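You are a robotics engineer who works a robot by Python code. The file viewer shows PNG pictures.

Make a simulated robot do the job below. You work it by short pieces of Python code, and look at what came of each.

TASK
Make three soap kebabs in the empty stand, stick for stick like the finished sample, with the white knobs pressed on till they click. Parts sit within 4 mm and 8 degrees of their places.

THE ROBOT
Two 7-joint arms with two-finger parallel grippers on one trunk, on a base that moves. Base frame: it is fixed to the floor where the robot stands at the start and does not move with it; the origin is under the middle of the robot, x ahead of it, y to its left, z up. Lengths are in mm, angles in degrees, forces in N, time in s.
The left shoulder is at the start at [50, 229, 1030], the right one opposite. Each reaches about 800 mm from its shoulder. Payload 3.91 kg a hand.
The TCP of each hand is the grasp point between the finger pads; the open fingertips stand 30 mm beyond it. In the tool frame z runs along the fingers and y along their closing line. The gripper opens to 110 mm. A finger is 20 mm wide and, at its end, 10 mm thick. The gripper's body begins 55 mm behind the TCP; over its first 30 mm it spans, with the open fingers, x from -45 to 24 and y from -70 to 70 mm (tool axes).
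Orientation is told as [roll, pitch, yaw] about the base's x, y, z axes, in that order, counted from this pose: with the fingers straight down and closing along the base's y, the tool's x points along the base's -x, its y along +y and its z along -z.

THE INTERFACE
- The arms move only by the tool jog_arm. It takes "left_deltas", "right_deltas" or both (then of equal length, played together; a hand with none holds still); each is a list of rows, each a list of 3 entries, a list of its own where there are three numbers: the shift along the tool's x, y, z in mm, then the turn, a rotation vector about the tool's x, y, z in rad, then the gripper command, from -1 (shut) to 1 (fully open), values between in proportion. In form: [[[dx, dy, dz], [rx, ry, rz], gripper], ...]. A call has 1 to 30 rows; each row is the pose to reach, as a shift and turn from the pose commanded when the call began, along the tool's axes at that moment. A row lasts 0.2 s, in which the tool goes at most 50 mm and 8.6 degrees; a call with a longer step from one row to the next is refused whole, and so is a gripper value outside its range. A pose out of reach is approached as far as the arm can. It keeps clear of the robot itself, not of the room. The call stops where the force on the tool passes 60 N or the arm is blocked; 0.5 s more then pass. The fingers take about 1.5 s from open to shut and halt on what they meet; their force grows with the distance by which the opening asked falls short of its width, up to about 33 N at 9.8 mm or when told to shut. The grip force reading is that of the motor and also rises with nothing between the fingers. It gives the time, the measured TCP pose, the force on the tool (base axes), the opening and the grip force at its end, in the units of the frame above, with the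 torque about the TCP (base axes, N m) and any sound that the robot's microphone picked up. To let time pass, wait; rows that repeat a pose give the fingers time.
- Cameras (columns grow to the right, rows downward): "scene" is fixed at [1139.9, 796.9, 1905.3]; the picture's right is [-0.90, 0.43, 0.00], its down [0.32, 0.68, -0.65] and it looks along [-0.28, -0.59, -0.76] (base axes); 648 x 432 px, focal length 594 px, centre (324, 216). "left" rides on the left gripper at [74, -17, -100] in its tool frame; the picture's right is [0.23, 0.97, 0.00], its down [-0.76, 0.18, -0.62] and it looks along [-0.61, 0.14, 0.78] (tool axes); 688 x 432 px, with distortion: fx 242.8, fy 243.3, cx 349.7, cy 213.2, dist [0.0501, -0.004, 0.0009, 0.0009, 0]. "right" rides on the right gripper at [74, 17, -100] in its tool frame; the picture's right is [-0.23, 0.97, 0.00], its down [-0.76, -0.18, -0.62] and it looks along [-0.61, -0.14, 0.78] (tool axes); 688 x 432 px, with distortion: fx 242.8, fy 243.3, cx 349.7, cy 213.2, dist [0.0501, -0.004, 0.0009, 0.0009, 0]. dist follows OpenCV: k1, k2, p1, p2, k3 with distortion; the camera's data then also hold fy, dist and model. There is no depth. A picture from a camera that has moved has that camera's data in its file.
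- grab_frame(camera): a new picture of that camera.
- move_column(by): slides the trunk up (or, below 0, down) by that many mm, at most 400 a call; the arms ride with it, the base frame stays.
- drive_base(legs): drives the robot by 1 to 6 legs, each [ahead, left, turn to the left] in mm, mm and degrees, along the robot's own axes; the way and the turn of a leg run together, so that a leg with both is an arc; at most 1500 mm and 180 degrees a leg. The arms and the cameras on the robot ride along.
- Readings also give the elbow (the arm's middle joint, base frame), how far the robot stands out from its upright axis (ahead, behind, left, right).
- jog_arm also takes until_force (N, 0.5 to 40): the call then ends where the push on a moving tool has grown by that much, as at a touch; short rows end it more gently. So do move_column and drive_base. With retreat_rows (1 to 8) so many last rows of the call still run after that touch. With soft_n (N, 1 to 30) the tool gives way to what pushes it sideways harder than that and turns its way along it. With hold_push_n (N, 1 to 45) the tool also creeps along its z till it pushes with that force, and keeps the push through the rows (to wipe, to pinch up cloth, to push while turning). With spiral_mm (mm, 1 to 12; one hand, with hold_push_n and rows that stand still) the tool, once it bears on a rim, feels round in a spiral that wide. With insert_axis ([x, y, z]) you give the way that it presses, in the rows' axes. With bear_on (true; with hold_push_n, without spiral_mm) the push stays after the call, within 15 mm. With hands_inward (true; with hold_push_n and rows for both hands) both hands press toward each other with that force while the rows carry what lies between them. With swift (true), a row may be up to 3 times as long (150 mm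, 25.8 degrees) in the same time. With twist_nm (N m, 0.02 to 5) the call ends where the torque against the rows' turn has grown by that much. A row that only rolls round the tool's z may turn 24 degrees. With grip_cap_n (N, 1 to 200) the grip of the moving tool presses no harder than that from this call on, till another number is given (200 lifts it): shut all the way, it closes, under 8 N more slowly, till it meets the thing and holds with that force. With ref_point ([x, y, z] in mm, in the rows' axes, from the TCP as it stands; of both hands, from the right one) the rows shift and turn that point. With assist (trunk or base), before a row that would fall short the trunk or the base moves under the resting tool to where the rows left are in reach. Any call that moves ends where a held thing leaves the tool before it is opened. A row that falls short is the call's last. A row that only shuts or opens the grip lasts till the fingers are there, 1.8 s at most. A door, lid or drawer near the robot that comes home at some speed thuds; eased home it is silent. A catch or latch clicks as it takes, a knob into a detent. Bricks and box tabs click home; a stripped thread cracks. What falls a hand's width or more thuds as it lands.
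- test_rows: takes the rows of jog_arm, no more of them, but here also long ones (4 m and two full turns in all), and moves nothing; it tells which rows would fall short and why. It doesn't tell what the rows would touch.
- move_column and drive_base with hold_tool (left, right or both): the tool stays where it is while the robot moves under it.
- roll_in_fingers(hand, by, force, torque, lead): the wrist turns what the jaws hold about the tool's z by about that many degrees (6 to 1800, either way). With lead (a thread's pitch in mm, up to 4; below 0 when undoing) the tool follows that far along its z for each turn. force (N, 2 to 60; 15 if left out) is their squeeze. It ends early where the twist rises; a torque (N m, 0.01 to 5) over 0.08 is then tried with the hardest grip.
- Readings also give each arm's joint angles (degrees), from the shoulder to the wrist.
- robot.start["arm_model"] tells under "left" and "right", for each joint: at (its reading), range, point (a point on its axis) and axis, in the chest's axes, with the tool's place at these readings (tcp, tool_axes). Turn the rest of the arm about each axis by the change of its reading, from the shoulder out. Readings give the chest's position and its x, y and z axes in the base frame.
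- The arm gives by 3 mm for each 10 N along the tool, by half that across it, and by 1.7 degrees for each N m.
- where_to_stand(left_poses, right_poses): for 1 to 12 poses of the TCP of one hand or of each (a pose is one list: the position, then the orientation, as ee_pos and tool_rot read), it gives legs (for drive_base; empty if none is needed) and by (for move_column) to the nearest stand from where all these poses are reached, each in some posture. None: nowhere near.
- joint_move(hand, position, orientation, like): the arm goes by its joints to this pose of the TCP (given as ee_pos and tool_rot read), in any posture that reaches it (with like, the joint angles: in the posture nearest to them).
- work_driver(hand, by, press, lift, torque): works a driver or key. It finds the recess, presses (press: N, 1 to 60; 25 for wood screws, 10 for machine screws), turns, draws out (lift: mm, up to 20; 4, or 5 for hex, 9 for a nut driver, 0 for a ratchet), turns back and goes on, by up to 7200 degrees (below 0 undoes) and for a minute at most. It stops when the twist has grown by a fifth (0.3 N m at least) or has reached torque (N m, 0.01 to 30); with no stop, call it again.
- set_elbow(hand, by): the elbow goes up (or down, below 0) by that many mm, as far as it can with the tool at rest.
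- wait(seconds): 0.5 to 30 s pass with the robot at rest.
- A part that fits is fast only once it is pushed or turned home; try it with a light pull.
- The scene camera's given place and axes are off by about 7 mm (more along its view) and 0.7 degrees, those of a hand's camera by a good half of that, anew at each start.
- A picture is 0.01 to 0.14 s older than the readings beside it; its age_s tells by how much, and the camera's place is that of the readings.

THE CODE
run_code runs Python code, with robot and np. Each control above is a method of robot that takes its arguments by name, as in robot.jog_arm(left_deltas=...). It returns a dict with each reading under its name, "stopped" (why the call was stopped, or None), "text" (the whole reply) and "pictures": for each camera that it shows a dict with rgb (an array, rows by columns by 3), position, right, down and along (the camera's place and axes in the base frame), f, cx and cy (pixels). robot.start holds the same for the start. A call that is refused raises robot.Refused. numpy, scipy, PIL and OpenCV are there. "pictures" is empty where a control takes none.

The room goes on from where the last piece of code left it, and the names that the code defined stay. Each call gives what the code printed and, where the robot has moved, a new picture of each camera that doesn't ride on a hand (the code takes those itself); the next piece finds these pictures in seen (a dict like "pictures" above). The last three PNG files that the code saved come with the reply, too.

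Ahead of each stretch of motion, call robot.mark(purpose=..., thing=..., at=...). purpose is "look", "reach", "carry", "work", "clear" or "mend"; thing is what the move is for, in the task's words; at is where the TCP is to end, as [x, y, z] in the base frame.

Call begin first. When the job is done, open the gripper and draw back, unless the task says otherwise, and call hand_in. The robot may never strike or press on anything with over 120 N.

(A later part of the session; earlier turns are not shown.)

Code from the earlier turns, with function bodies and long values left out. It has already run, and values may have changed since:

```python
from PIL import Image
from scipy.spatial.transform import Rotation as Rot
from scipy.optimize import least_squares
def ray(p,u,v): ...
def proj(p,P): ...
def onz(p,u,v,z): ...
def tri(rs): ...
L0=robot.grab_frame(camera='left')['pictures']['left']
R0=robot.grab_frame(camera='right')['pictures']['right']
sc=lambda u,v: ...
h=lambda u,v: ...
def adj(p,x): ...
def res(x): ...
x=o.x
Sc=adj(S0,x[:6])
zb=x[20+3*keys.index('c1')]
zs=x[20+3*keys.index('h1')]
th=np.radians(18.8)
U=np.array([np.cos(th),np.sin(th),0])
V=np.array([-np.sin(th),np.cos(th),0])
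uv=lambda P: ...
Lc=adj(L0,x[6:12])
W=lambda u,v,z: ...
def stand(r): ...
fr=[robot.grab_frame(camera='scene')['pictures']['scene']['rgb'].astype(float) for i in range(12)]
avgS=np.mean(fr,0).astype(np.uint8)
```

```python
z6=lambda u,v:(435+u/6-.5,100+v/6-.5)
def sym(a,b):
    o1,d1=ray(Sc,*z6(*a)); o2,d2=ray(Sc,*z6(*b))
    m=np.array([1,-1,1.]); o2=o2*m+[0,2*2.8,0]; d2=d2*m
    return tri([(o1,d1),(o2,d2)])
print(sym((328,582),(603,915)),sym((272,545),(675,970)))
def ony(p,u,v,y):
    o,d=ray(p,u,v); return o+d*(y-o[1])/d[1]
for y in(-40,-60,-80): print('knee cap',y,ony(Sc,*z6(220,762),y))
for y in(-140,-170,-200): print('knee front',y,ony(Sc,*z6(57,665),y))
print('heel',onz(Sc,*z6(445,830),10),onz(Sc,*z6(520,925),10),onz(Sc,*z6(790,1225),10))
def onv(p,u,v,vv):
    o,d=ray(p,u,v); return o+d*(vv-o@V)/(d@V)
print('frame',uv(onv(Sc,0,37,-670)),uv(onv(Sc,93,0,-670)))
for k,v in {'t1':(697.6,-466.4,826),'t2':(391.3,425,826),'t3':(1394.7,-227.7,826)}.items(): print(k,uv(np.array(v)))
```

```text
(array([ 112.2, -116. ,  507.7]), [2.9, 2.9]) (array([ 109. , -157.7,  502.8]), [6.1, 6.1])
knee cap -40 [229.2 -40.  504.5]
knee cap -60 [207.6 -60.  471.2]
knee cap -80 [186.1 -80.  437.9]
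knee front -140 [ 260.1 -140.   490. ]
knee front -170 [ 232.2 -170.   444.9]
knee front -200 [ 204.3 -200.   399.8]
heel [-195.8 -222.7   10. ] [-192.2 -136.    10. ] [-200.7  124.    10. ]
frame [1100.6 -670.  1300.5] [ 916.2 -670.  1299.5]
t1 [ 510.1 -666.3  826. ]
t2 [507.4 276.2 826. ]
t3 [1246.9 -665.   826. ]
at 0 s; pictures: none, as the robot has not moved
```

```python
z8=lambda u,v:(225+u/8-.5,100+v/8-.5)
def height(p,base,px):
    o,d=ray(p,*px); X,e=tri([(o,d),(base,np.array([0,0,1.]))]); return round(X[2],1),e
for n,b,t in [('A',(395,768),(372,432)),('B',(570,908),(556,578)),('C',(748,1056),(752,728))]:
    B=onz(Sc,*z8(*b),zs-8); print(n,uv(B),height(Sc,B,z8(*t)))
for n,b,t in [('s1',(163,448),(121,93)),('s2',(270,535),(237,178))]:
    B=onz(Sc,*z8(*b),zb); print(n,uv(B),height(Sc,B,z8(*t)))
print('stand side',height(Sc,onz(Sc,*z8(750,1272),zb),z8(750,1205)))
z10=lambda u,v:(270+u/10-.5,250+v/10-.5)
print('stand side',height(Sc,onz(Sc,*z10(348,1050),zb),z10(345,972)))
AM=robot.start['arm_model']
def fk(hand,q):
    m=AM[hand]; T=np.eye(4); P=[]
    for i in range(7):
        p=np.array(m['point'][i]);a=np.array(m['axis'][i]);a=a/np.linalg.norm(a)
        P.append(T[:3,:3]@p+T[:3,3])
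        R=Rot.from_rotvec(a*np.radians(q[i]-m['at'][i])).as_matrix(); A=np.eye(4);A[:3,:3]=R;A[:3,3]=p-R@p; T=T@A
    return T[:3,:3]@np.array(m['tcp'])+T[:3,3], T[:3,:3]@np.array(m['tool_axes']).T, np.array(P)
for hnd in('left','right'):
    print(fk(hnd,[0,0,0,0,0,0,0])); 
    P=fk(hnd,[0,0,0,2,0,0,0])[2]; print(np.linalg.norm(P[5]-P[1]))
```

```text
A [ 755.1 -363.9  862.8] (np.float64(999.6), [0.7, 0.7])
B [ 754.3 -287.8  862.8] (np.float64(998.3), [0.0, 0.0])
C [ 755.  -212.7  862.8] (np.float64(998.7), [0.5, 0.5])
s1 [ 700.5 -543.9  831.9] (np.float64(978.8), [0.6, 0.6])
s2 [ 701.  -489.5  831.9] (np.float64(979.8), [0.8, 0.8])
stand side (np.float64(862.9), [0.0, 0.0])
stand side (np.float64(864.1), [0.0, 0.0])
(array([  50.2,  229. , -800. ]), array([[-1., -0.,  0.],
       [-0.,  1.,  0.],
       [-0.,  0., -1.]]), array([[  50. ,  164.6,    0. ],
       [  50. ,  229. ,    0. ],
       [  50. ,  229. ,  -93. ],
       [  70.1,  229. , -310. ],
       [  50.2,  229. , -406. ],
       [  50.2,  229. , -610. ],
       [  50.2,  229. , -665. ]]))
610.6348466368454
(array([  50. , -229.1, -799.9]), array([[-1., -0., -0.],
       [-0.,  1., -0.],
       [ 0., -0., -1.]]), array([[  50. , -164.6,    0. ],
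       [  50. , -229. ,    0. ],
       [  50. , -229. ,  -93. ],
       [  70. , -229. , -310. ],
       [  50. , -229. , -406. ],
       [  50. , -229. , -609.9],
       [  50. , -229.1, -664.9]]))
610.5507765526656
at 0 s; pictures: none, as the robot has not moved
```

```python
def Rz(a): return Rot.from_euler('z',a,degrees=True).as_matrix()
R0t=np.diag([-1.,1,-1])
def Rtool(rpy): return Rot.from_euler('xyz',rpy,degrees=True).as_matrix()@R0t
def chestT(u,v,hd,col):  # table-frame stand -> chest pose in base frame
    return W(u,v,1029.6+col), Rz(hd+18.8)
TG={'g1':(640,-121),'p1':(675,-30),'p2':(701,34),'g2':(812,36),'b1':(922,22),'k2':(976,15),'v1':(865,-215),'y1':(894,-302),'v2':(880,-423),'y2':(880,-492),'y3':(804,-488),'b3':(795,-556),'v3':(972,-483),'p3':(981,-555),'b2':(646,-485),'g3':(650,-370),'k1':(659,-191),'k3':(733,-458),'s1':(700,-544),'h1':(784,-58),'h3':(934,-62)}
for hand,sg in(('right',-1),('left',1)):
  for hd in(45,60,70,80,90):
    for ub in(200,230):
      best=None
      for vb in range(-340,-100,10):
        c,R=chestT(ub,vb,-sg*hd,120); sh=c+R@np.array([50,sg*229,0])
        d={k:np.linalg.norm(W(u,v,1055)-sh) for k,(u,v) in TG.items()}
        d['h3top']=np.linalg.norm(W(934,-62,1230)-sh)
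        m=max(d.values())
        if best is None or m<best[0]: best=(m,vb,d,uv(sh))
      print(hand,hd,ub,best[1],best[3],{k:int(v) for k,v in best[2].items() if v>560 or v<260})
print(ony(Sc,*z6(1215,590),200),ony(Sc,*z6(1215,590),230),ony(Sc,*z6(935,848),200),ony(Sc,*z6(935,848),220),ony(Sc,*z6(567,485),-60),ony(Sc,*z6(567,485),-75))
```

```text
right 45 200 -150 [ 397.3 -276.6 1149.6] {'b1': 611, 'k2': 654, 'v3': 617, 'p3': 653, 'h3': 585, 'h3top': 583}
right 45 230 -150 [ 427.3 -276.6 1149.6] {'b1': 585, 'k2': 628, 'v3': 590, 'p3': 626, 'g3': 259}
right 60 200 -200 [ 423.3 -271.2 1149.6] {'b1': 586, 'k2': 629, 'v3': 595, 'p3': 632}
right 60 230 -200 [ 453.3 -271.2 1149.6] {'g1': 257, 'b1': 560, 'k2': 603, 'v3': 568, 'p3': 606, 'g3': 239, 'k1': 240}
right 70 200 -240 [ 432.3 -271.3 1149.6] {'b1': 578, 'k2': 621, 'v3': 587, 'p3': 624, 'g3': 257, 'k1': 258}
right 70 230 -240 [ 462.3 -271.3 1149.6] {'g1': 251, 'k2': 595, 'p3': 598, 'g3': 232, 'k1': 232}
right 80 200 -280 [ 434.2 -270.5 1149.6] {'b1': 576, 'k2': 619, 'v3': 585, 'p3': 623, 'g3': 255, 'k1': 256}
right 80 230 -280 [ 464.2 -270.5 1149.6] {'g1': 249, 'k2': 593, 'p3': 597, 'g3': 231, 'k1': 230}
right 90 200 -320 [ 429.  -270.  1149.6] {'b1': 580, 'k2': 624, 'v3': 590, 'p3': 628}
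right 90 230 -320 [ 459.  -270.  1149.6] {'g1': 252, 'k2': 597, 'v3': 563, 'p3': 602, 'g3': 235, 'k1': 234}
left 45 200 -340 [ 397.3 -213.4 1149.6] {'b1': 582, 'k2': 629, 'y2': 565, 'v3': 641, 'p3': 682, 'h3': 565, 'h3top': 563}
left 45 230 -340 [ 427.3 -213.4 1149.6] {'g1': 250, 'k2': 601, 'v3': 615, 'p3': 657, 'k1': 251}
left 60 200 -340 [ 423.3 -268.8 1149.6] {'b1': 584, 'k2': 628, 'v3': 596, 'p3': 633}
left 60 230 -340 [ 453.3 -268.8 1149.6] {'g1': 256, 'k2': 602, 'v3': 569, 'p3': 607, 'g3': 240, 'k1': 239}
left 70 200 -310 [ 432.3 -278.7 1149.6] {'b1': 582, 'k2': 625, 'v3': 584, 'p3': 621, 'g3': 254}
left 70 230 -310 [ 462.3 -278.7 1149.6] {'g1': 255, 'k2': 599, 'p3': 595, 'g3': 229, 'k1': 235}
left 80 200 -270 [ 434.2 -279.5 1149.6] {'b1': 581, 'k2': 623, 'v3': 582, 'p3': 619, 'g3': 252, 'k1': 259}
left 80 230 -260 [ 464.2 -269.5 1149.6] {'g1': 248, 'k2': 593, 'p3': 597, 'g3': 231, 'k1': 230}
left 90 200 -220 [ 429.  -270.  1149.6] {'b1': 580, 'k2': 624, 'v3': 590, 'p3': 628}
left 90 230 -220 [ 459.  -270.  1149.6] {'g1': 252, 'k2': 597, 'v3': 563, 'p3': 602, 'g3': 235, 'k1': 234}
[-85.4 200.  730.4] [-24.4 230.  789. ] [ 15.4 200.  597.4] [ 52.7 220.  641. ] [ 27.1 -60.  600.5] [  7.8 -75.  577.8]
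at 0 s; pictures: none, as the robot has not moved
```

```python
def ikq(hand,p,R,q0,elb=None,w=0.02):
    lo,hi=np.array(AM[hand]['range']).T
    def f(q):
        P,Rq,J=fk(hand,q)
        r=list(P-p)+list(Rot.from_matrix(Rq@R.T).as_rotvec()*300)
        if elb is not None: r+=list((J[3]-elb)*w)
        else: r+=list((q-q0)*w)
        return r
    o=least_squares(f,np.clip(q0,lo+1e-3,hi-1e-3),bounds=(lo,hi)); return o.x,np.linalg.norm(o.fun[:6])
def swivels(hand,wrist):
    # shoulder solutions for each elbow swivel (0 = elbow straight up, + = toward robot's front)
    sg=1 if hand=='left' else -1
    sh=np.array([50,sg*229,0.]); d=wrist-sh; D=np.linalg.norm(d); n=d/D
    a,b=310.6,300.7
    if D>a+b: return []
    l=(a*a-b*b+D*D)/(2*D); r=np.sqrt(a*a-l*l)
    e1=np.array([0,0,1.])-n[2]*n; e1/=np.linalg.norm(e1); e2=np.cross(n,e1)*sg
    out=[]
    for sw in range(-120,121,15):
        E=n*l+r*(np.cos(np.radians(sw))*e1+np.sin(np.radians(sw))*e2)
        e=E/a; j2=np.degrees(np.arcsin(sg*e[1])); j1=np.degrees(np.arctan2(e[0],-e[2]))
        f=(d-E)/b; j6=np.degrees(np.arccos(-f[2]))
        A=-66<j1<170 and j2>-23; j1b=(j1-180+180)%360-180; B=-66<j1b<170 and 180-j2<147
        out.append((sw,int(E[2]),int(j1),int(j2),int(j6),('A' if A else '')+('B' if B else '')))
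    return out
for hand,hd,vb in(('right',70,-240),('right',55,-185)):
    c,R=chestT(215,vb,hd,130); print(hand,hd)
    for k,z in(('h2',1230),('h2',1120),('g1',1055),('g3',1055),('b2',1055),('s1',1150),('b3',1055),('v1',1055),('y2',1055)):
        u,v=TG.get(k,(859,-60)); wr=R.T@(W(u,v,z)-c)
        print(' ',k,z,' '.join(f"{s_[0]}:{s_[5] or '-'}{'!' if s_[4]>115 else ''}" for s_ in swivels(hand,wr)))
```

```text
right 70
  h2 1230 -120:A -105:A -90:AB -75:AB -60:AB -45:AB -30:AB -15:AB 0:A 15:A 30:A 45:A 60:A 75:A 90:A 105:A 120:A
  h2 1120 -120:A -105:A -90:A -75:AB -60:AB -45:AB -30:AB -15:AB 0:AB 15:A 30:A 45:A 60:A 75:A 90:A 105:A 120:A
  g1 1055 -120:AB -105:AB -90:AB -75:B -60:AB -45:AB -30:AB -15:AB 0:A 15:A 30:A 45:A 60:A 75:- 90:- 105:- 120:-
  g3 1055 -120:A -105:- -90:- -75:- -60:- -45:B -30:B -15:B 0:B 15:AB 30:AB 45:AB 60:A 75:A 90:A 105:A 120:A
  b2 1055 -120:A -105:- -90:- -75:- -60:- -45:- -30:- -15:B 0:B 15:B 30:B 45:AB 60:AB 75:A 90:A 105:A 120:A
  s1 1150 -120:A -105:- -90:- -75:- -60:- -45:- -30:- -15:- 0:B 15:B 30:B 45:AB 60:AB 75:AB 90:A 105:A 120:A
  b3 1055 -120:A -105:- -90:- -75:- -60:B -45:B -30:B -15:B 0:B 15:B 30:B 45:AB 60:AB 75:A 90:A 105:A 120:A
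  v1 1055 -120:AB -105:AB -90:AB -75:B -60:B -45:B -30:AB -15:AB 0:AB 15:AB 30:AB 45:A 60:A 75:A 90:A 105:A 120:A
  y2 1055 -120:AB -105:AB -90:B -75:B -60:B -45:B -30:B -15:B 0:B 15:B 30:AB 45:AB 60:A 75:A 90:A 105:A 120:A
right 55
  h2 1230 -120:A -105:A -90:A -75:AB -60:AB -45:AB -30:AB -15:A 0:A 15:A 30:A 45:A 60:A 75:A 90:A 105:A 120:A
  h2 1120 -120:A -105:A -90:A -75:A -60:AB -45:AB -30:AB -15:A 0:A 15:A 30:A 45:A 60:A 75:A 90:A 105:A 120:A
  g1 1055 -120:A -105:A -90:A -75:A -60:AB -45:AB -30:AB -15:A 0:A 15:A 30:A 45:A 60:- 75:- 90:- 105:- 120:-
  g3 1055 -120:A -105:A -90:B -75:B -60:B -45:B -30:B -15:B 0:AB 15:AB 30:AB 45:A 60:A 75:A 90:A 105:A 120:A
  b2 1055 -120:A -105:- -90:- -75:- -60:- -45:B -30:B -15:B 0:B 15:B 30:AB 45:AB 60:A 75:A 90:A 105:A 120:A
  s1 1150 -120:A -105:- -90:- -75:- -60:- -45:B -30:B -15:B 0:B 15:B 30:AB 45:AB 60:AB 75:A 90:A 105:A 120:A
  b3 1055 -120:AB -105:AB -90:B -75:B -60:B -45:B -30:B -15:B 0:B 15:AB 30:AB 45:AB 60:A 75:A 90:A 105:A 120:A
  v1 1055 -120:A -105:A -90:A -75:A -60:AB -45:AB -30:AB -15:AB 0:AB 15:A 30:A 45:A 60:A 75:A 90:A 105:A 120:A
  y2 1055 -120:AB -105:AB -90:B -75:B -60:B -45:B -30:B -15:B 0:AB 15:AB 30:AB 45:A 60:A 75:A 90:A 105:A 120:A
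at 0 s; pictures: none, as the robot has not moved
```

```python
cur=robot.start
def pose(r=None,hand='right'):
    r=r or cur; return np.array(r[hand+'_ee_pos'],float),Rtool(r[hand+'_tool_rot'])
def rel(p0,R0,p,R,g): return [list(map(float,R0.T@(p-p0))),list(map(float,Rot.from_matrix(R0.T@R).as_rotvec())),float(g)]
def RT(az,tilt=0):
    # az: table-frame azimuth the camera looks toward; tilt>0 leans the wrist away from the camera's side
    return Rz(az+18.8)@Rot.from_euler('y',tilt,degrees=True).as_matrix()@R0t
print(RT(180,20)[:,2],RT(180,20)[:,0])
def emu(st,way):
    c,Rb=chestT(*st); p0,R0=pose(); c0=np.array(cur['chest position'])
    rows=[rel(p0,R0,c0+Rb.T@(W(*w[:3])-c),Rb.T@RT(*w[3:]),1) for w in way]
    try: return robot.test_rows(right_deltas=rows)['text'][:600]
    except robot.Refused as e: return 'REF '+str(e)
st=(217,-144,60,140)
H=(784,-58,1050,-60)
print(emu(st,[H,(755,-290,1100,-90),(700,-544,1050,-180),(700,-544,950,-180),(700,-544,1050,-180),H]))
for k,az,t in(('p3',-200,22),('v3',-200,12),('y2',-180,0),('b3',-180,0),('b2',-100,0),('k3',-270,0),('g3',-60,0),('k1',-60,0),('g1',-60,0),('k2',-120,0),('p2',-90,0),('v1',-180,0)):
    u,v=TG[k]; print(k,emu(st,[H,(859,-60,1050,-120),(u-20,v,1050,az,t),(u,v,865,az,t),(u-20,v,1050,az,t),(934,-62,1050,-150,t),(934,-62,940,-150,t)]))
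# gripper plate corners in tool frame
pL,RL=pose(hand='left')
for px in((318,480),(1132,603),(176,632),(1252,755)):
    o,d=ray(L0,*h(*px)); o=RL.T@(o-pL); d=RL.T@d
    print([o+d*(xx-o[0])/d[0] for xx in(18,24)])
```

```text
[ 0.3  0.1 -0.9] [0.9 0.3 0.3]
right hand would fall short: row 3, 4, 5, 6 (row 3: joint 2, 7 at its end (1 is at the shoulder); short by 153.0 mm and 157.0 degrees; another posture of the arm reaches the last pose; with assist the robot looks for a place from which the rows are in reach)
p3 right hand would fall short: row 3, 4, 5, 6 (row 3: joint 7 at its end (1 is at the shoulder); short by 239.0 mm and 132.0 degrees; another posture of the arm reaches the last pose; with assist the robot looks for a place from which the rows are in reach)
v3 right hand would fall short: row 3, 4, 5, 6, 7 (row 3: joint 7 at its end (1 is at the shoulder); short by 201.0 mm and 130.0 degrees; another posture of the arm reaches the last pose; with assist the robot looks for a place from which the rows are in reach)
y2 right hand would fall short: row 3, 4, 5, 6, 7 (row 3: joint 7 at its end (1 is at the shoulder); short by 210.0 mm and 145.0 degrees; another posture of the arm reaches the last pose; with assist the robot looks for a place from which the rows are in reach)
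b3 right hand would fall short: row 3, 4, 5, 6, 7 (row 3: joint 7 at its end (1 is at the shoulder); short by 246.0 mm and 146.0 degrees; another posture of the arm reaches the last pose; with assist the robot looks for a place from which the rows are in reach)
b2 right hand would fall short: row 3, 4, 5, 6, 7 (row 3: joint 2, 6 at its end (1 is at the shoulder); short by 149.0 mm and 6.0 degrees; another posture of the arm reaches the last pose; with assist the robot looks for a place from which the rows are in reach)
k3 right hand would fall short: row 3, 4, 5, 6, 7 (row 3: joint 7 at its end (1 is at the shoulder); short by 117.0 mm and 57.0 degrees; another posture of the arm reaches the last pose; with assist the robot looks for a place from which the rows are in reach)
g3 right hand would fall short: row 3, 4, 5, 6, 7 (row 3: joint 2, 6 at its end (1 is at the shoulder); short by 62.0 mm and 10.0 degrees; another posture of the arm reaches the last pose; with assist the robot looks for a place from which the rows are in reach)
k1 right hand would fall short: row 3, 4, 5, 6, 7 (row 3: joint 4 at its end (1 is at the shoulder); short by 17.0 mm and 4.0 degrees; another posture of the arm reaches the last pose; with assist the robot looks for a place from which the rows are in reach)
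g1 right hand would fall short: row 3, 4, 5, 6, 7 (row 3: joint 4 at its end (1 is at the shoulder); short by 13.0 mm and 3.0 degrees; another posture of the arm reaches the last pose; with assist the robot looks for a place from which the rows are in reach)
k2 right hand would fall short: row 6, 7 (row 6: joint 7 at its end (1 is at the shoulder); short by 40.0 mm and 165.0 degrees; another posture of the arm reaches the last pose; with assist the robot looks for a place from which the rows are in reach)
p2 right hand would fall short: row 6, 7 (row 6: joint 7 at its end (1 is at the shoulder); short by 126.0 mm and 139.0 degrees; another posture of the arm reaches the last pose; with assist the robot looks for a place from which the rows are in reach)
v1 right hand would fall short: row 3, 4, 5, 6, 7 (row 3: joint 7 at its end (1 is at the shoulder); short by 66.0 mm and 126.0 degrees; another posture of the arm reaches the last pose; with assist the robot looks for a place from which the rows are in reach)
[array([ 18. , -53.6, -55.6]), array([ 24. , -49.5, -60.6])]
[array([ 18. ,  65. , -55.2]), array([ 24. ,  55.9, -60.2])]
[array([ 18. , -53.9, -75.3]), array([ 24. , -49.8, -78. ])]
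[array([ 18. ,  64.9, -75.3]), array([ 24. ,  55.8, -78.1])]
at 0 s; pictures: scene
```

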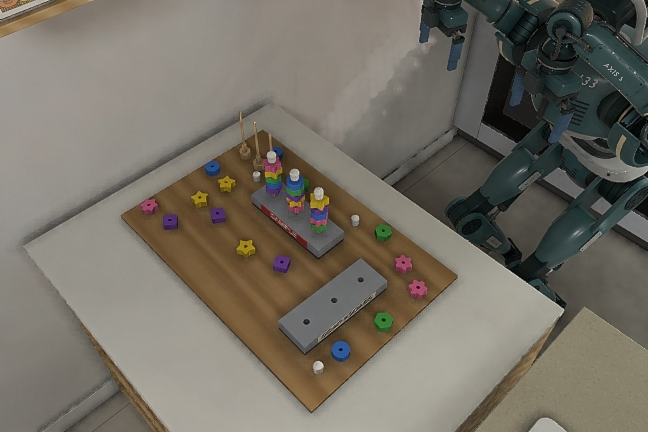

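```python
def unwrap(rows):
    prev=np.zeros(3)
    for r in rows:
        v=np.array(r[1]); a=np.linalg.norm(v)
        if a>1e-6:
            c=[v/a*(a+2*np.pi*k) for k in(-1,0,1)]; v=min(c,key=lambda w:np.linalg.norm(w-prev))
        r[1]=list(map(float,v)); prev=v
    return rows
def emu(st,way):
    c,Rb=chestT(*st); p0,R0=pose(); c0=np.array(cur['chest position'])
    rows=unwrap([rel(p0,R0,c0+Rb.T@(W(*w[:3])-c),Rb.T@RT(*w[3:]),1) for w in way])
    try: return robot.test_rows(right_deltas=rows)['text'][:170]
    except robot.Refused as e: return 'REF '+str(e)
for st in((217,-144,60,140),(217,-110,50,140)):
  print(st)
  H=(784,-58,1050,-60)
  print(emu(st,[H,(755,-290,1100,-90),(700,-544,1050,-180),(700,-544,950,-180),(700,-544,1050,-180),H]))
  for k,az,t in(('p3',-200,22),('v3',-200,12),('y2',-180,0),('b3',-180,0),('b2',-160,0),('k3',-220,0),('g3',-120,0),('k1',-90,0),('g1',-90,0),('k2',-120,0),('p2',-90,0),('v1',-180,0)):
    u,v=TG[k]; print(k,emu(st,[H,(859,-60,1050,-120),(u-20*(t>0),v,1050,az,t),(u,v,865,az,t),(u-20*(t>0),v,1050,az,t),(934,-62,1050,-150,t),(934,-62,940,-150,t)]))
```

```text
(217, -144, 60, 140)
right hand would fall short: row 3, 4, 5, 6 (row 3: joint 2, 6 at its end (1 is at the shoulder); short by 133.0 mm and 45.0 degrees; another posture of the arm reaches t
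p3 every row is in reach
v3 every row is in reach
y2 every row is in reach
b3 every row is in reach
b2 right hand would fall short: row 3, 4, 5, 6 (row 3: joint 2, 6 at its end (1 is at the shoulder); short by 134.0 mm and 11.0 degrees; another posture of the arm reaches t
k3 right hand would fall short: row 3, 4, 5 (row 3: joint 2, 6 at its end (1 is at the shoulder); short by 23.0 mm and 6.0 degrees; another posture of the arm reaches the la
g3 right hand would fall short: row 3, 4, 5 (row 3: joint 2, 6 at its end (1 is at the shoulder); short by 48.0 mm and 0.0 degrees; another posture of the arm reaches the la
k1 right hand would fall short: row 4, 5 (row 4: joint 4 at its end (1 is at the shoulder); short by 163.0 mm and 0.0 degrees; another posture of the arm reaches the last po
g1 right hand would fall short: row 4, 5 (row 4: joint 4 at its end (1 is at the shoulder); short by 161.0 mm and 0.0 degrees; another posture of the arm reaches the last po
k2 every row is in reach
p2 every row is in reach
v1 every row is in reach
(217, -110, 50, 140)
right hand would fall short: row 4 (row 4: joint 2, 6 at its end (1 is at the shoulder); short by 27.0 mm and 1.0 degrees; another posture of the arm reaches the last pos
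p3 every row is in reach
v3 every row is in reach
y2 every row is in reach
b3 every row is in reach
b2 right hand would fall short: row 3, 4, 5 (row 3: joint 2, 6 at its end (1 is at the shoulder); short by 52.0 mm and 4.0 degrees; another posture of the arm reaches the la
k3 every row is in reach
g3 right hand would fall short: row 4, 5 (row 4: joint 2, 6 at its end (1 is at the shoulder); short by 147.0 mm and 0.0 degrees; another posture of the arm reaches the last
k1 every row is in reach
g1 every row is in reach
k2 every row is in reach
p2 every row is in reach
v1 every row is in reach
at 0 s; pictures: scene
```

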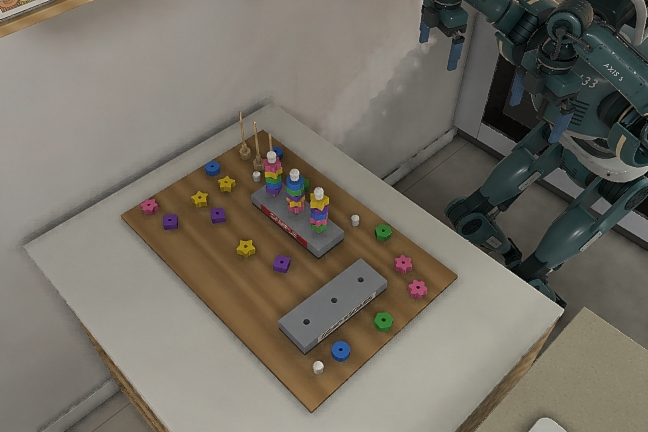

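```python
from scipy.spatial.transform import Slerp
def jac(hand,q):
    m=AM[hand]; T=np.eye(4); P=[];A_=[]
    for i in range(7):
        p=np.array(m['point'][i]);a=np.array(m['axis'][i]);a=a/np.linalg.norm(a)
        P.append(T[:3,:3]@p+T[:3,3]);A_.append(T[:3,:3]@a)
        R=Rot.from_rotvec(a*np.radians(q[i]-m['at'][i])).as_matrix(); A=np.eye(4);A[:3,:3]=R;A[:3,3]=p-R@p; T=T@A
    t=T[:3,:3]@np.array(m['tcp'])+T[:3,3]; P=np.array(P);A_=np.array(A_)
    return t,T[:3,:3]@np.array(m['tool_axes']).T,P,np.vstack([np.cross(A_,t-P).T/1000,A_.T*.3])
def simq(q,poses,hand='right'):
    lo,hi=np.array(AM[hand]['range']).T; q=np.array(q,float); out=[]
    for p,R in poses:
        for it in range(4):
            t,Rq,P,J=jac(hand,q); e=np.r_[(p-t)/1000,Rot.from_matrix(R@Rq.T).as_rotvec()*.3]
            free=np.ones(7)
            for k in range(3):
                Jf=J*free; dq=np.degrees(Jf.T@np.linalg.solve(Jf@Jf.T+1e-5*np.eye(6),e))
                bad=((q+dq>hi)|(q+dq<lo))&(free>0)
                if not bad.any(): break
                free[bad]=0
            q=np.clip(q+dq,lo,hi)
        t,Rq,P,J=jac(hand,q); out.append((q.copy(),P,np.linalg.norm(p-t)))
    return out
def simway(st,way,q0):
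    c,Rb=chestT(*st); t,Rq,_=fk('right',q0); q=q0; pp,RR=t,Rq
    for w in way:
        p,R=Rb.T@(W(*w[:3])-c),Rb.T@RT(*w[3:]); sl=Slerp([0,1],Rot.from_matrix([RR,R]))
        o=simq(q,[(pp+(p-pp)*a,sl(a).as_matrix()) for a in np.linspace(0,1,16)[1:]]); q,P,e=o[-1]; pp,RR=p,R
        print('   ',w,q.round(0),'elbow',uv(c+Rb@P[3]).round(0),round(e))
for st in((230,-75,40,140),(240,-42,30,140),(260,-15,20,140)):
  c,R=chestT(*st); print(st,uv(c+R@[50,-229,0]))
  H=(784,-58,1050,-60)
  way=[H,(755,-290,1100,-90),(700,-544,1050,-180),(700,-544,950,-180),(700,-544,1050,-180),H]
  print(emu(st,way)); simway(st,way,np.array(cur['right_joint angles']))
  for k,az,t in(('p3',-210,30),('v3',-200,18),('y2',-180,0),('b3',-180,0),('b2',-160,0),('k3',-220,0),('g3',-120,0),('k1',-90,0),('g1',-90,0),('k2',-120,0),('p2',-90,0),('v1',-180,0)):
    u,v=TG[k]; print(k,emu(st,[H,(859,-60,1050,-120),(u-20*(t>0),v,1050,az,t),(u,v,865,az,t),(u-20*(t>0),v,1050,az,t),(934,-62,1050,-150,t),(934,-62,940,-150,t)]))
```

```text
(230, -75, 40, 140) [ 415.5 -218.3 1169.6]
every row is in reach
    (784, -58, 1050, -60) [ 109.   67. -101.  104.  -81.   95.  -43.] elbow [ 696. -344. 1212.] 0
    (755, -290, 1100, -90) [100. 104. -75. 114. -82. 114. -39.] elbow [ 568. -489. 1164.] 0
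    (700, -544, 1050, -180) [100. 134. -78.  96. -95. 110.   1.] elbow [ 417. -528. 1141.] 0
    (700, -544, 950, -180) [ 105.  137.  -96.   97. -100.   96.   -0.] elbow [ 402. -523. 1111.] 0
    (700, -544, 1050, -180) [ 99. 134. -78.  96. -95. 110.   1.] elbow [ 417. -528. 1141.] 0
    (784, -58, 1050, -60) [ 99.  67. -88. 104. -84.  99. -43.] elbow [ 700. -342. 1191.] 0
p3 every row is in reach
v3 every row is in reach
y2 every row is in reach
b3 every row is in reach
b2 every row is in reach
k3 every row is in reach
g3 every row is in reach
k1 every row is in reach
g1 every row is in reach
k2 right hand would fall short: row 4 (row 4: the arm is stretched; short by 33.0 mm and 0.0 degrees; another posture of the arm reaches the last pose; with assist the robot
p2 every row is in reach
v1 every row is in reach
(240, -42, 30, 140) [ 397.8 -215.3 1169.6]
every row is in reach
    (784, -58, 1050, -60) [ 108.   56. -101.  100.  -80.   92.  -47.] elbow [ 678. -339. 1223.] 0
    (755, -290, 1100, -90) [120.  93. -96. 110. -83. 113. -42.] elbow [ 557. -482. 1170.] 0
    (700, -544, 1050, -180) [ 110.  120.  -84.   92. -100.  113.   -1.] elbow [ 424. -522. 1124.] 0
    (700, -544, 950, -180) [ 112.  125. -102.   93. -102.   97.   -1.] elbow [ 402. -519. 1105.] 0
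    (700, -544, 1050, -180) [ 110.  120.  -84.   92. -100.  113.   -1.] elbow [ 423. -522. 1124.] 0
    (784, -58, 1050, -60) [105.  56. -97. 100. -81.  94. -47.] elbow [ 679. -339. 1216.] 0
p3 every row is in reach
v3 every row is in reach
y2 every row is in reach
b3 every row is in reach
b2 every row is in reach
k3 every row is in reach
g3 every row is in reach
k1 every row is in reach
g1 every row is in reach
k2 right hand would fall short: row 3, 4, 5 (row 3: the arm is stretched; short by 17.0 mm and 0.0 degrees; another posture of the arm reaches the last pose; with assist the
p2 every row is in reach
v1 every row is in reach
(260, -15, 20, 140) [ 385.3 -213.1 1169.6]
every row is in reach
    (784, -58, 1050, -60) [ 107.   46. -100.   97.  -78.   91.  -50.] elbow [ 665. -334. 1233.] 0
    (755, -290, 1100, -90) [119.  82. -99. 107. -80. 108. -44.] elbow [ 542. -480. 1197.] 0
    (700, -544, 1050, -180) [ 120.  109.  -95.   89. -100.  113.   -1.] elbow [ 422. -519. 1128.] 0
    (700, -544, 950, -180) [ 118.  113. -110.   91. -100.   95.   -1.] elbow [ 402. -518. 1115.] 0
    (700, -544, 1050, -180) [ 120.  109.  -95.   89. -100.  113.   -1.] elbow [ 422. -519. 1128.] 0
    (784, -58, 1050, -60) [ 109.   46. -103.   97.  -77.   89.  -50.] elbow [ 663. -333. 1241.] 0
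p3 every row is in reach
v3 every row is in reach
y2 every row is in reach
b3 every row is in reach
b2 every row is in reach
k3 every row is in reach
g3 every row is in reach
k1 every row is in reach
g1 every row is in reach
k2 right hand would fall short: row 3, 4, 5, 6 (row 3: the arm is stretched; short by 27.0 mm and 0.0 degrees; another posture of the arm reaches the last pose; with assist 
p2 every row is in reach
v1 every row is in reach
at 0 s; pictures: scene
```

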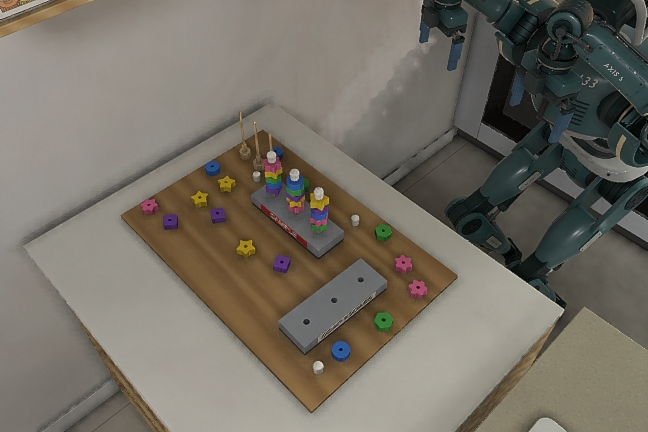

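```python
robot.mark(purpose='reach',thing='stick',at=[387.4,-151.8,1281.4])
cur=robot.move_column(by=160); print(cur['text'])
def avg(cam,n=6):
    ps=[robot.grab_frame(camera=cam)['pictures'][cam] for i in range(n)]
    p=dict(ps[-1]); p['rgb']=np.mean([q['rgb'].astype(float) for q in ps],0).round().astype(np.uint8); return p
S1=avg('scene'); R1=avg('right'); L1=avg('left')
Image.fromarray(S1['rgb']).crop((435,100,648,330)).resize((213*6,230*6),Image.BICUBIC).point(lambda v:min(255,int(255*(v/255)**.55*1.1))).save('s.png')
Image.fromarray(L1['rgb']).resize((1376,864),Image.BICUBIC).save('l.png')
```

```text
time_s: 2.5
left_ee_pos: [379.1, 171.0, 1327.3]
left_tool_rot: [0.1, 0.0, 0.1]
left_force: [0.5, -0.2, -0.2]
left_ft_torque: [0.02, -0.02, -0.01]
left_grip_width: 109.9
left_grasp_force: 0.0
left_joint angles: [136.1, 35.9, -91.9, 87.5, 128.7, -115.1, 60.0]
left_elbow: [234.1, 393.8, 1376.4]
right_ee_pos: [388.3, -151.4, 1280.3]
right_tool_rot: [0.0, 0.0, 0.0]
right_force: [-0.1, 0.2, 0.2]
right_ft_torque: [0.0, 0.0, -0.01]
right_grip_width: 110.1
right_grasp_force: 0.2
right_joint angles: [122.4, 35.5, -80.0, 93.9, -59.1, 115.0, -112.2]
right_elbow: [270.4, -396.1, 1329.4]
trunk travel left (down, up): [-410.0, 93.0]
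robot x, y, heading: [1.9, 2.8, -0.0]
stands out: [433.0, 295.0, 458.0, 459.0]
chest position: [0.1, -0.1, 1188.4]
chest axes: [[1.0, 0.0, -0.0001], [0.0, 1.0, 0.0], [0.0001, 0.0, 1.0]]
at 3 s; pictures: scene, s.png, l.png
```

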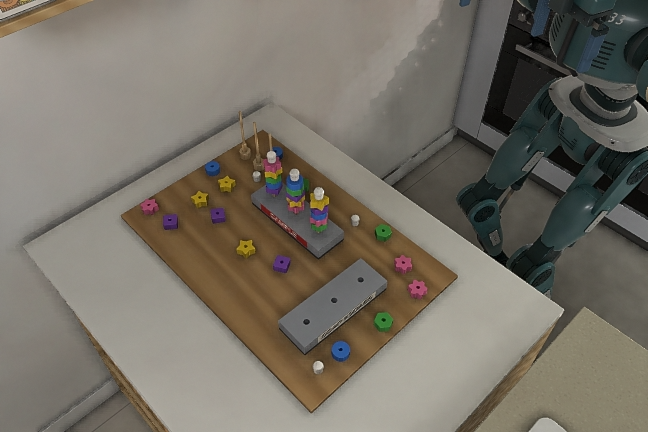

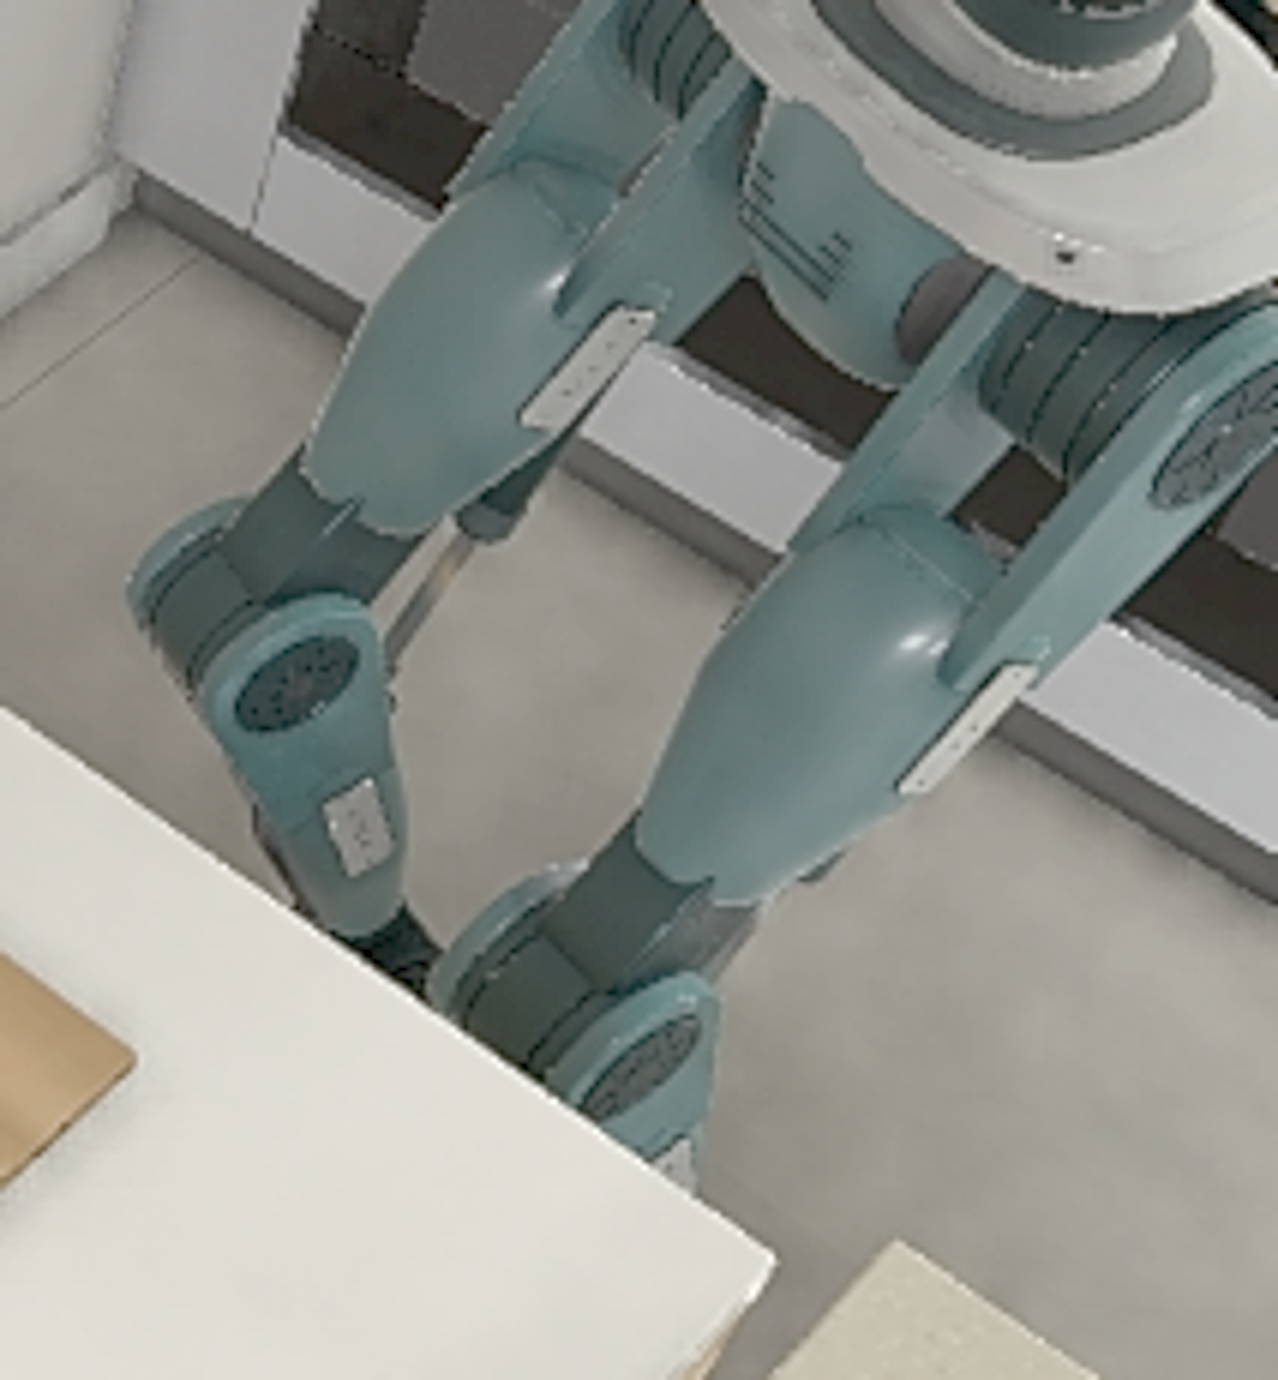

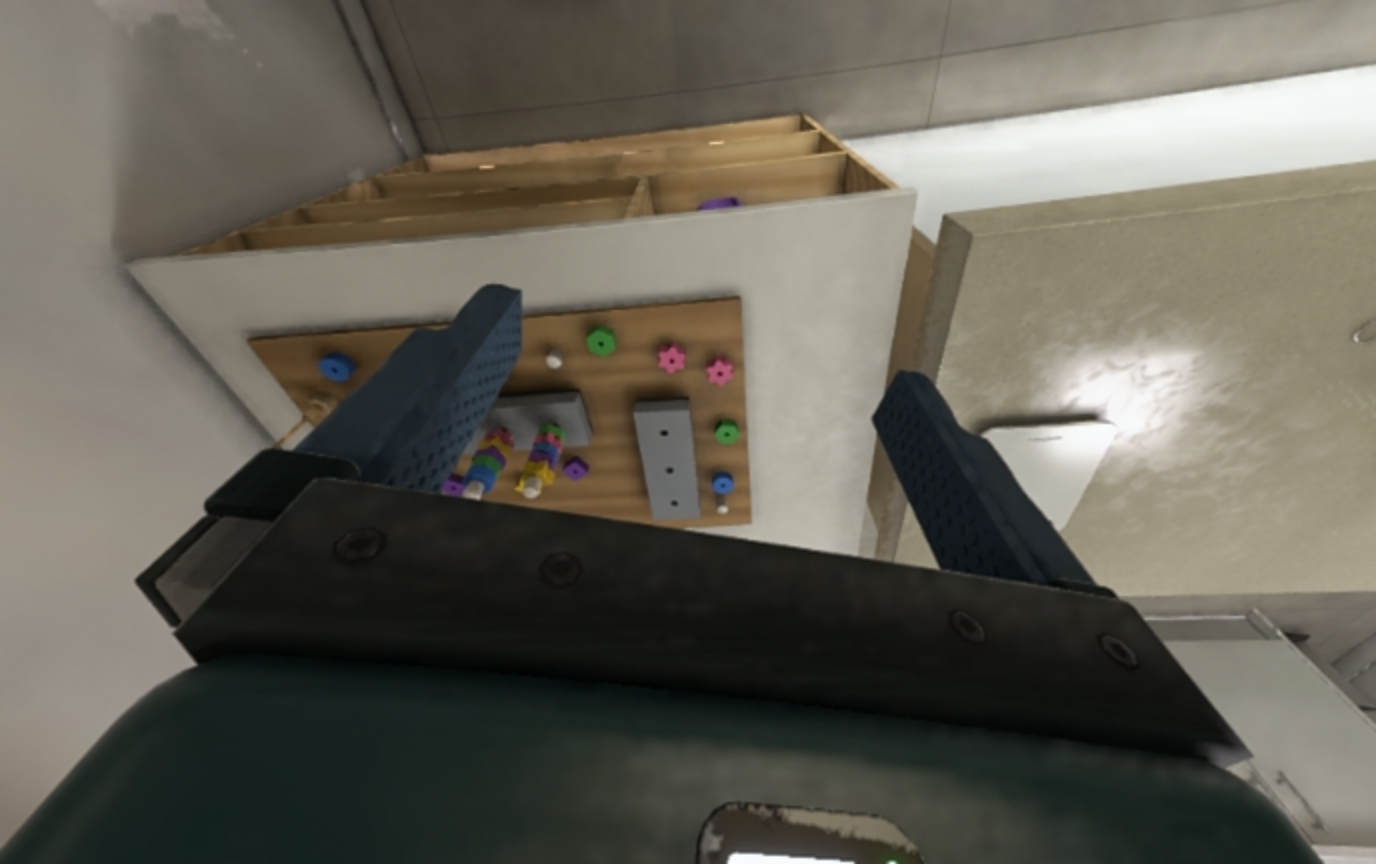

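```python
print(sym((362,500),(638,815)),sym((302,462),(712,880)))
# knee caps: right inner cap (y=-yc+w), left outer cap (y=yc+w)
for w in (55,62,70):
  for yc in (130,140): print(w,yc,ony(Sc,*z6(298,683),-yc+w),ony(Sc,*z6(640,1068),yc+w), ony(Sc,*z6(205,705),-yc+w))
print('hip',ony(Sc,*z6(1225,435),205),ony(Sc,*z6(1225,435),220))
```

```text
(array([ 112.8, -109.8,  578.5]), [1.3, 1.3]) (array([ 109.5, -154.2,  570.6]), [6.2, 6.2])
55 130 [153.4 -75.  491.9] [128.1 185.  466. ] [214.6 -75.  504.6]
55 140 [142.1 -85.  475.8] [144.5 195.  489.4] [204.  -85.  488.6]
62 130 [161.2 -68.  503.2] [139.6 192.  482.4] [221.9 -68.  515.7]
62 140 [150.  -78.  487.1] [156.  202.  505.7] [211.4 -78.  499.8]
70 130 [170.2 -60.  516.1] [152.7 200.  501.1] [230.3 -60.  528.5]
70 140 [159. -70. 500.] [169.  210.  524.4] [219.8 -70.  512.6]
hip [-13.2 205.  864.2] [ 15.7 220.  890.4]
at 3 s; pictures: none, as the robot has not moved
```

```python
for st in((196,-95,45,159),(196,-110,50,159)):
  c,R=chestT(*st); print(st,uv(c+R@[50,-229,0]))
  H=(784,-58,1050,-90)
  way=[H,(755,-290,1080,-120),(700,-544,1045,-180),(700,-544,975,-180),(700,-544,1045,-180),H]
  print(emu(st,way)); simway(st,way,np.array(cur['right_joint angles']))
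  for k,az,t in(('p3',-210,30),('v3',-200,18),('y2',-180,0),('b3',-180,0),('b2',-160,0),('k3',-220,0),('g3',-120,0),('k1',-90,0),('g1',-90,0),('k2',-157,14),('b1',-120,0),('p2',-90,0),('v1',-180,0)):
    u,v=TG[k]; print(k,emu(st,[H,(859,-60,1050,-120),(u-20*(t>0),v,1045,az,t),(u,v,865,az,t),(u-20*(t>0),v,1045,az,t),(934,-62,1045,-150,t),(934,-62,940,-150,t)]))
```

```text
(196, -95, 45, 159) [ 393.3 -221.6 1188.6]
every row is in reach
    (784, -58, 1050, -90) [ 110.   70. -105.   99.  -83.   92.  -17.] elbow [ 679. -339. 1225.] 0
    (755, -290, 1080, -120) [119. 108. -95. 111. -90. 114. -12.] elbow [ 558. -482. 1149.] 0
    (700, -544, 1045, -180) [ 110.  135.  -81.   93. -104.  113.   -0.] elbow [ 423. -523. 1120.] 0
    (700, -544, 975, -180) [ 115.  139.  -93.   94. -108.  104.   -1.] elbow [ 408. -518. 1097.] 0
    (700, -544, 1045, -180) [ 110.  135.  -81.   93. -104.  113.   -0.] elbow [ 423. -523. 1120.] 0
    (784, -58, 1050, -90) [ 110.   70. -106.   99.  -83.   92.  -17.] elbow [ 678. -339. 1226.] 0
p3 every row is in reach
v3 every row is in reach
y2 every row is in reach
b3 every row is in reach
b2 every row is in reach
k3 every row is in reach
g3 every row is in reach
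k1 every row is in reach
g1 every row is in reach
k2 every row is in reach
b1 every row is in reach
p2 every row is in reach
v1 every row is in reach
(196, -110, 50, 159) [ 403.6 -218.9 1188.6]
every row is in reach
    (784, -58, 1050, -90) [ 111.   76. -105.  102.  -84.   94.  -15.] elbow [ 688. -342. 1216.] 0
    (755, -290, 1080, -120) [111. 114. -87. 114. -89. 114. -11.] elbow [ 560. -485. 1150.] 0
    (700, -544, 1045, -180) [ 108.  141.  -79.   95. -103.  113.   -1.] elbow [ 422. -522. 1122.] 0
    (700, -544, 975, -180) [ 113.  145.  -90.   95. -108.  104.   -2.] elbow [ 409. -515. 1096.] 0
    (700, -544, 1045, -180) [ 108.  141.  -79.   95. -103.  113.   -1.] elbow [ 422. -522. 1122.] 0
    (784, -58, 1050, -90) [ 109.   76. -103.  102.  -84.   94.  -15.] elbow [ 688. -342. 1215.] 0
p3 every row is in reach
v3 every row is in reach
y2 every row is in reach
b3 every row is in reach
b2 right hand would fall short: row 3, 4, 5 (row 3: joint 2, 6 at its end (1 is at the shoulder); short by 33.0 mm and 3.0 degrees; another posture of the arm reaches the la
k3 every row is in reach
g3 every row is in reach
k1 every row is in reach
g1 every row is in reach
k2 every row is in reach
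b1 every row is in reach
p2 every row is in reach
v1 every row is in reach
at 3 s; pictures: scene
```

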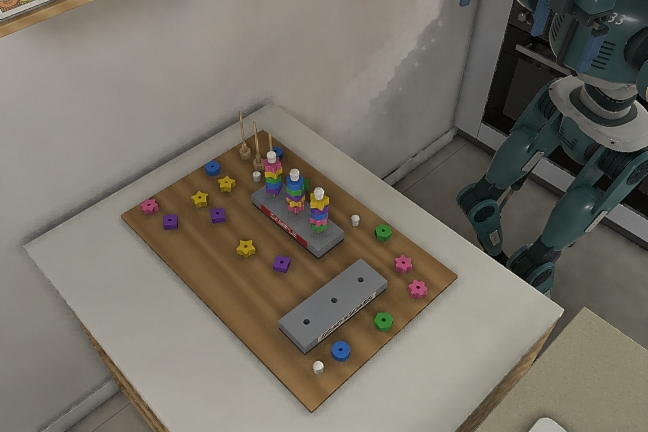

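```python
D=W(195,-95,0); tn=62.8; a=np.radians(tn)/2
b=Rz(-tn/2)@D*a/np.sin(a); print(D,b)
robot.mark(purpose='reach',thing='stick',at=list(map(float,D+Rz(tn)@np.array([388,-151,1280]))))
cur=robot.drive_base(legs=[[float(b[0]),float(b[1]),tn]]); print(cur['text'])
print(uv(np.array(cur['chest position'])))
R2=avg('right'); L2=avg('left')
Image.fromarray(R2['rgb']).resize((1376,864),Image.BICUBIC).save('r.png')
Image.fromarray(L2['rgb']).resize((1376,864),Image.BICUBIC).save('l.png')
```

```text
[215.2 -27.1   0. ] [ 178.4 -142.3    0. ]
time_s: 5.8
left_ee_pos: [244.4, 383.1, 1327.4]
left_tool_rot: [0.0, 0.0, 61.5]
left_force: [-0.3, 0.4, -0.4]
left_ft_torque: [0.02, -0.01, -0.01]
left_grip_width: 109.9
left_grasp_force: 0.2
left_joint angles: [136.1, 35.8, -91.8, 87.4, 128.7, -115.1, 60.0]
left_elbow: [-23.1, 359.6, 1380.3]
right_ee_pos: [531.9, 235.3, 1281.5]
right_tool_rot: [0.0, 0.0, 61.4]
right_force: [-0.3, -0.2, 0.2]
right_ft_torque: [-0.02, -0.03, -0.02]
right_grip_width: 110.1
right_grasp_force: 0.1
right_joint angles: [122.4, 35.5, -79.9, 93.8, -59.1, 115.1, -112.2]
right_elbow: [687.0, 15.5, 1334.7]
trunk travel left (down, up): [-410.0, 93.0]
robot x, y, heading: [211.9, -34.3, 61.5]
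stands out: [432.0, 295.0, 457.0, 459.0]
chest position: [213.3, -32.9, 1189.1]
chest axes: [[0.4784, 0.8782, 0.0003], [-0.8782, 0.4784, -0.0001], [-0.0003, -0.0002, 1.0]]
[ 191.3  -99.9 1189.1]
at 6 s; pictures: scene, r.png, l.png
```

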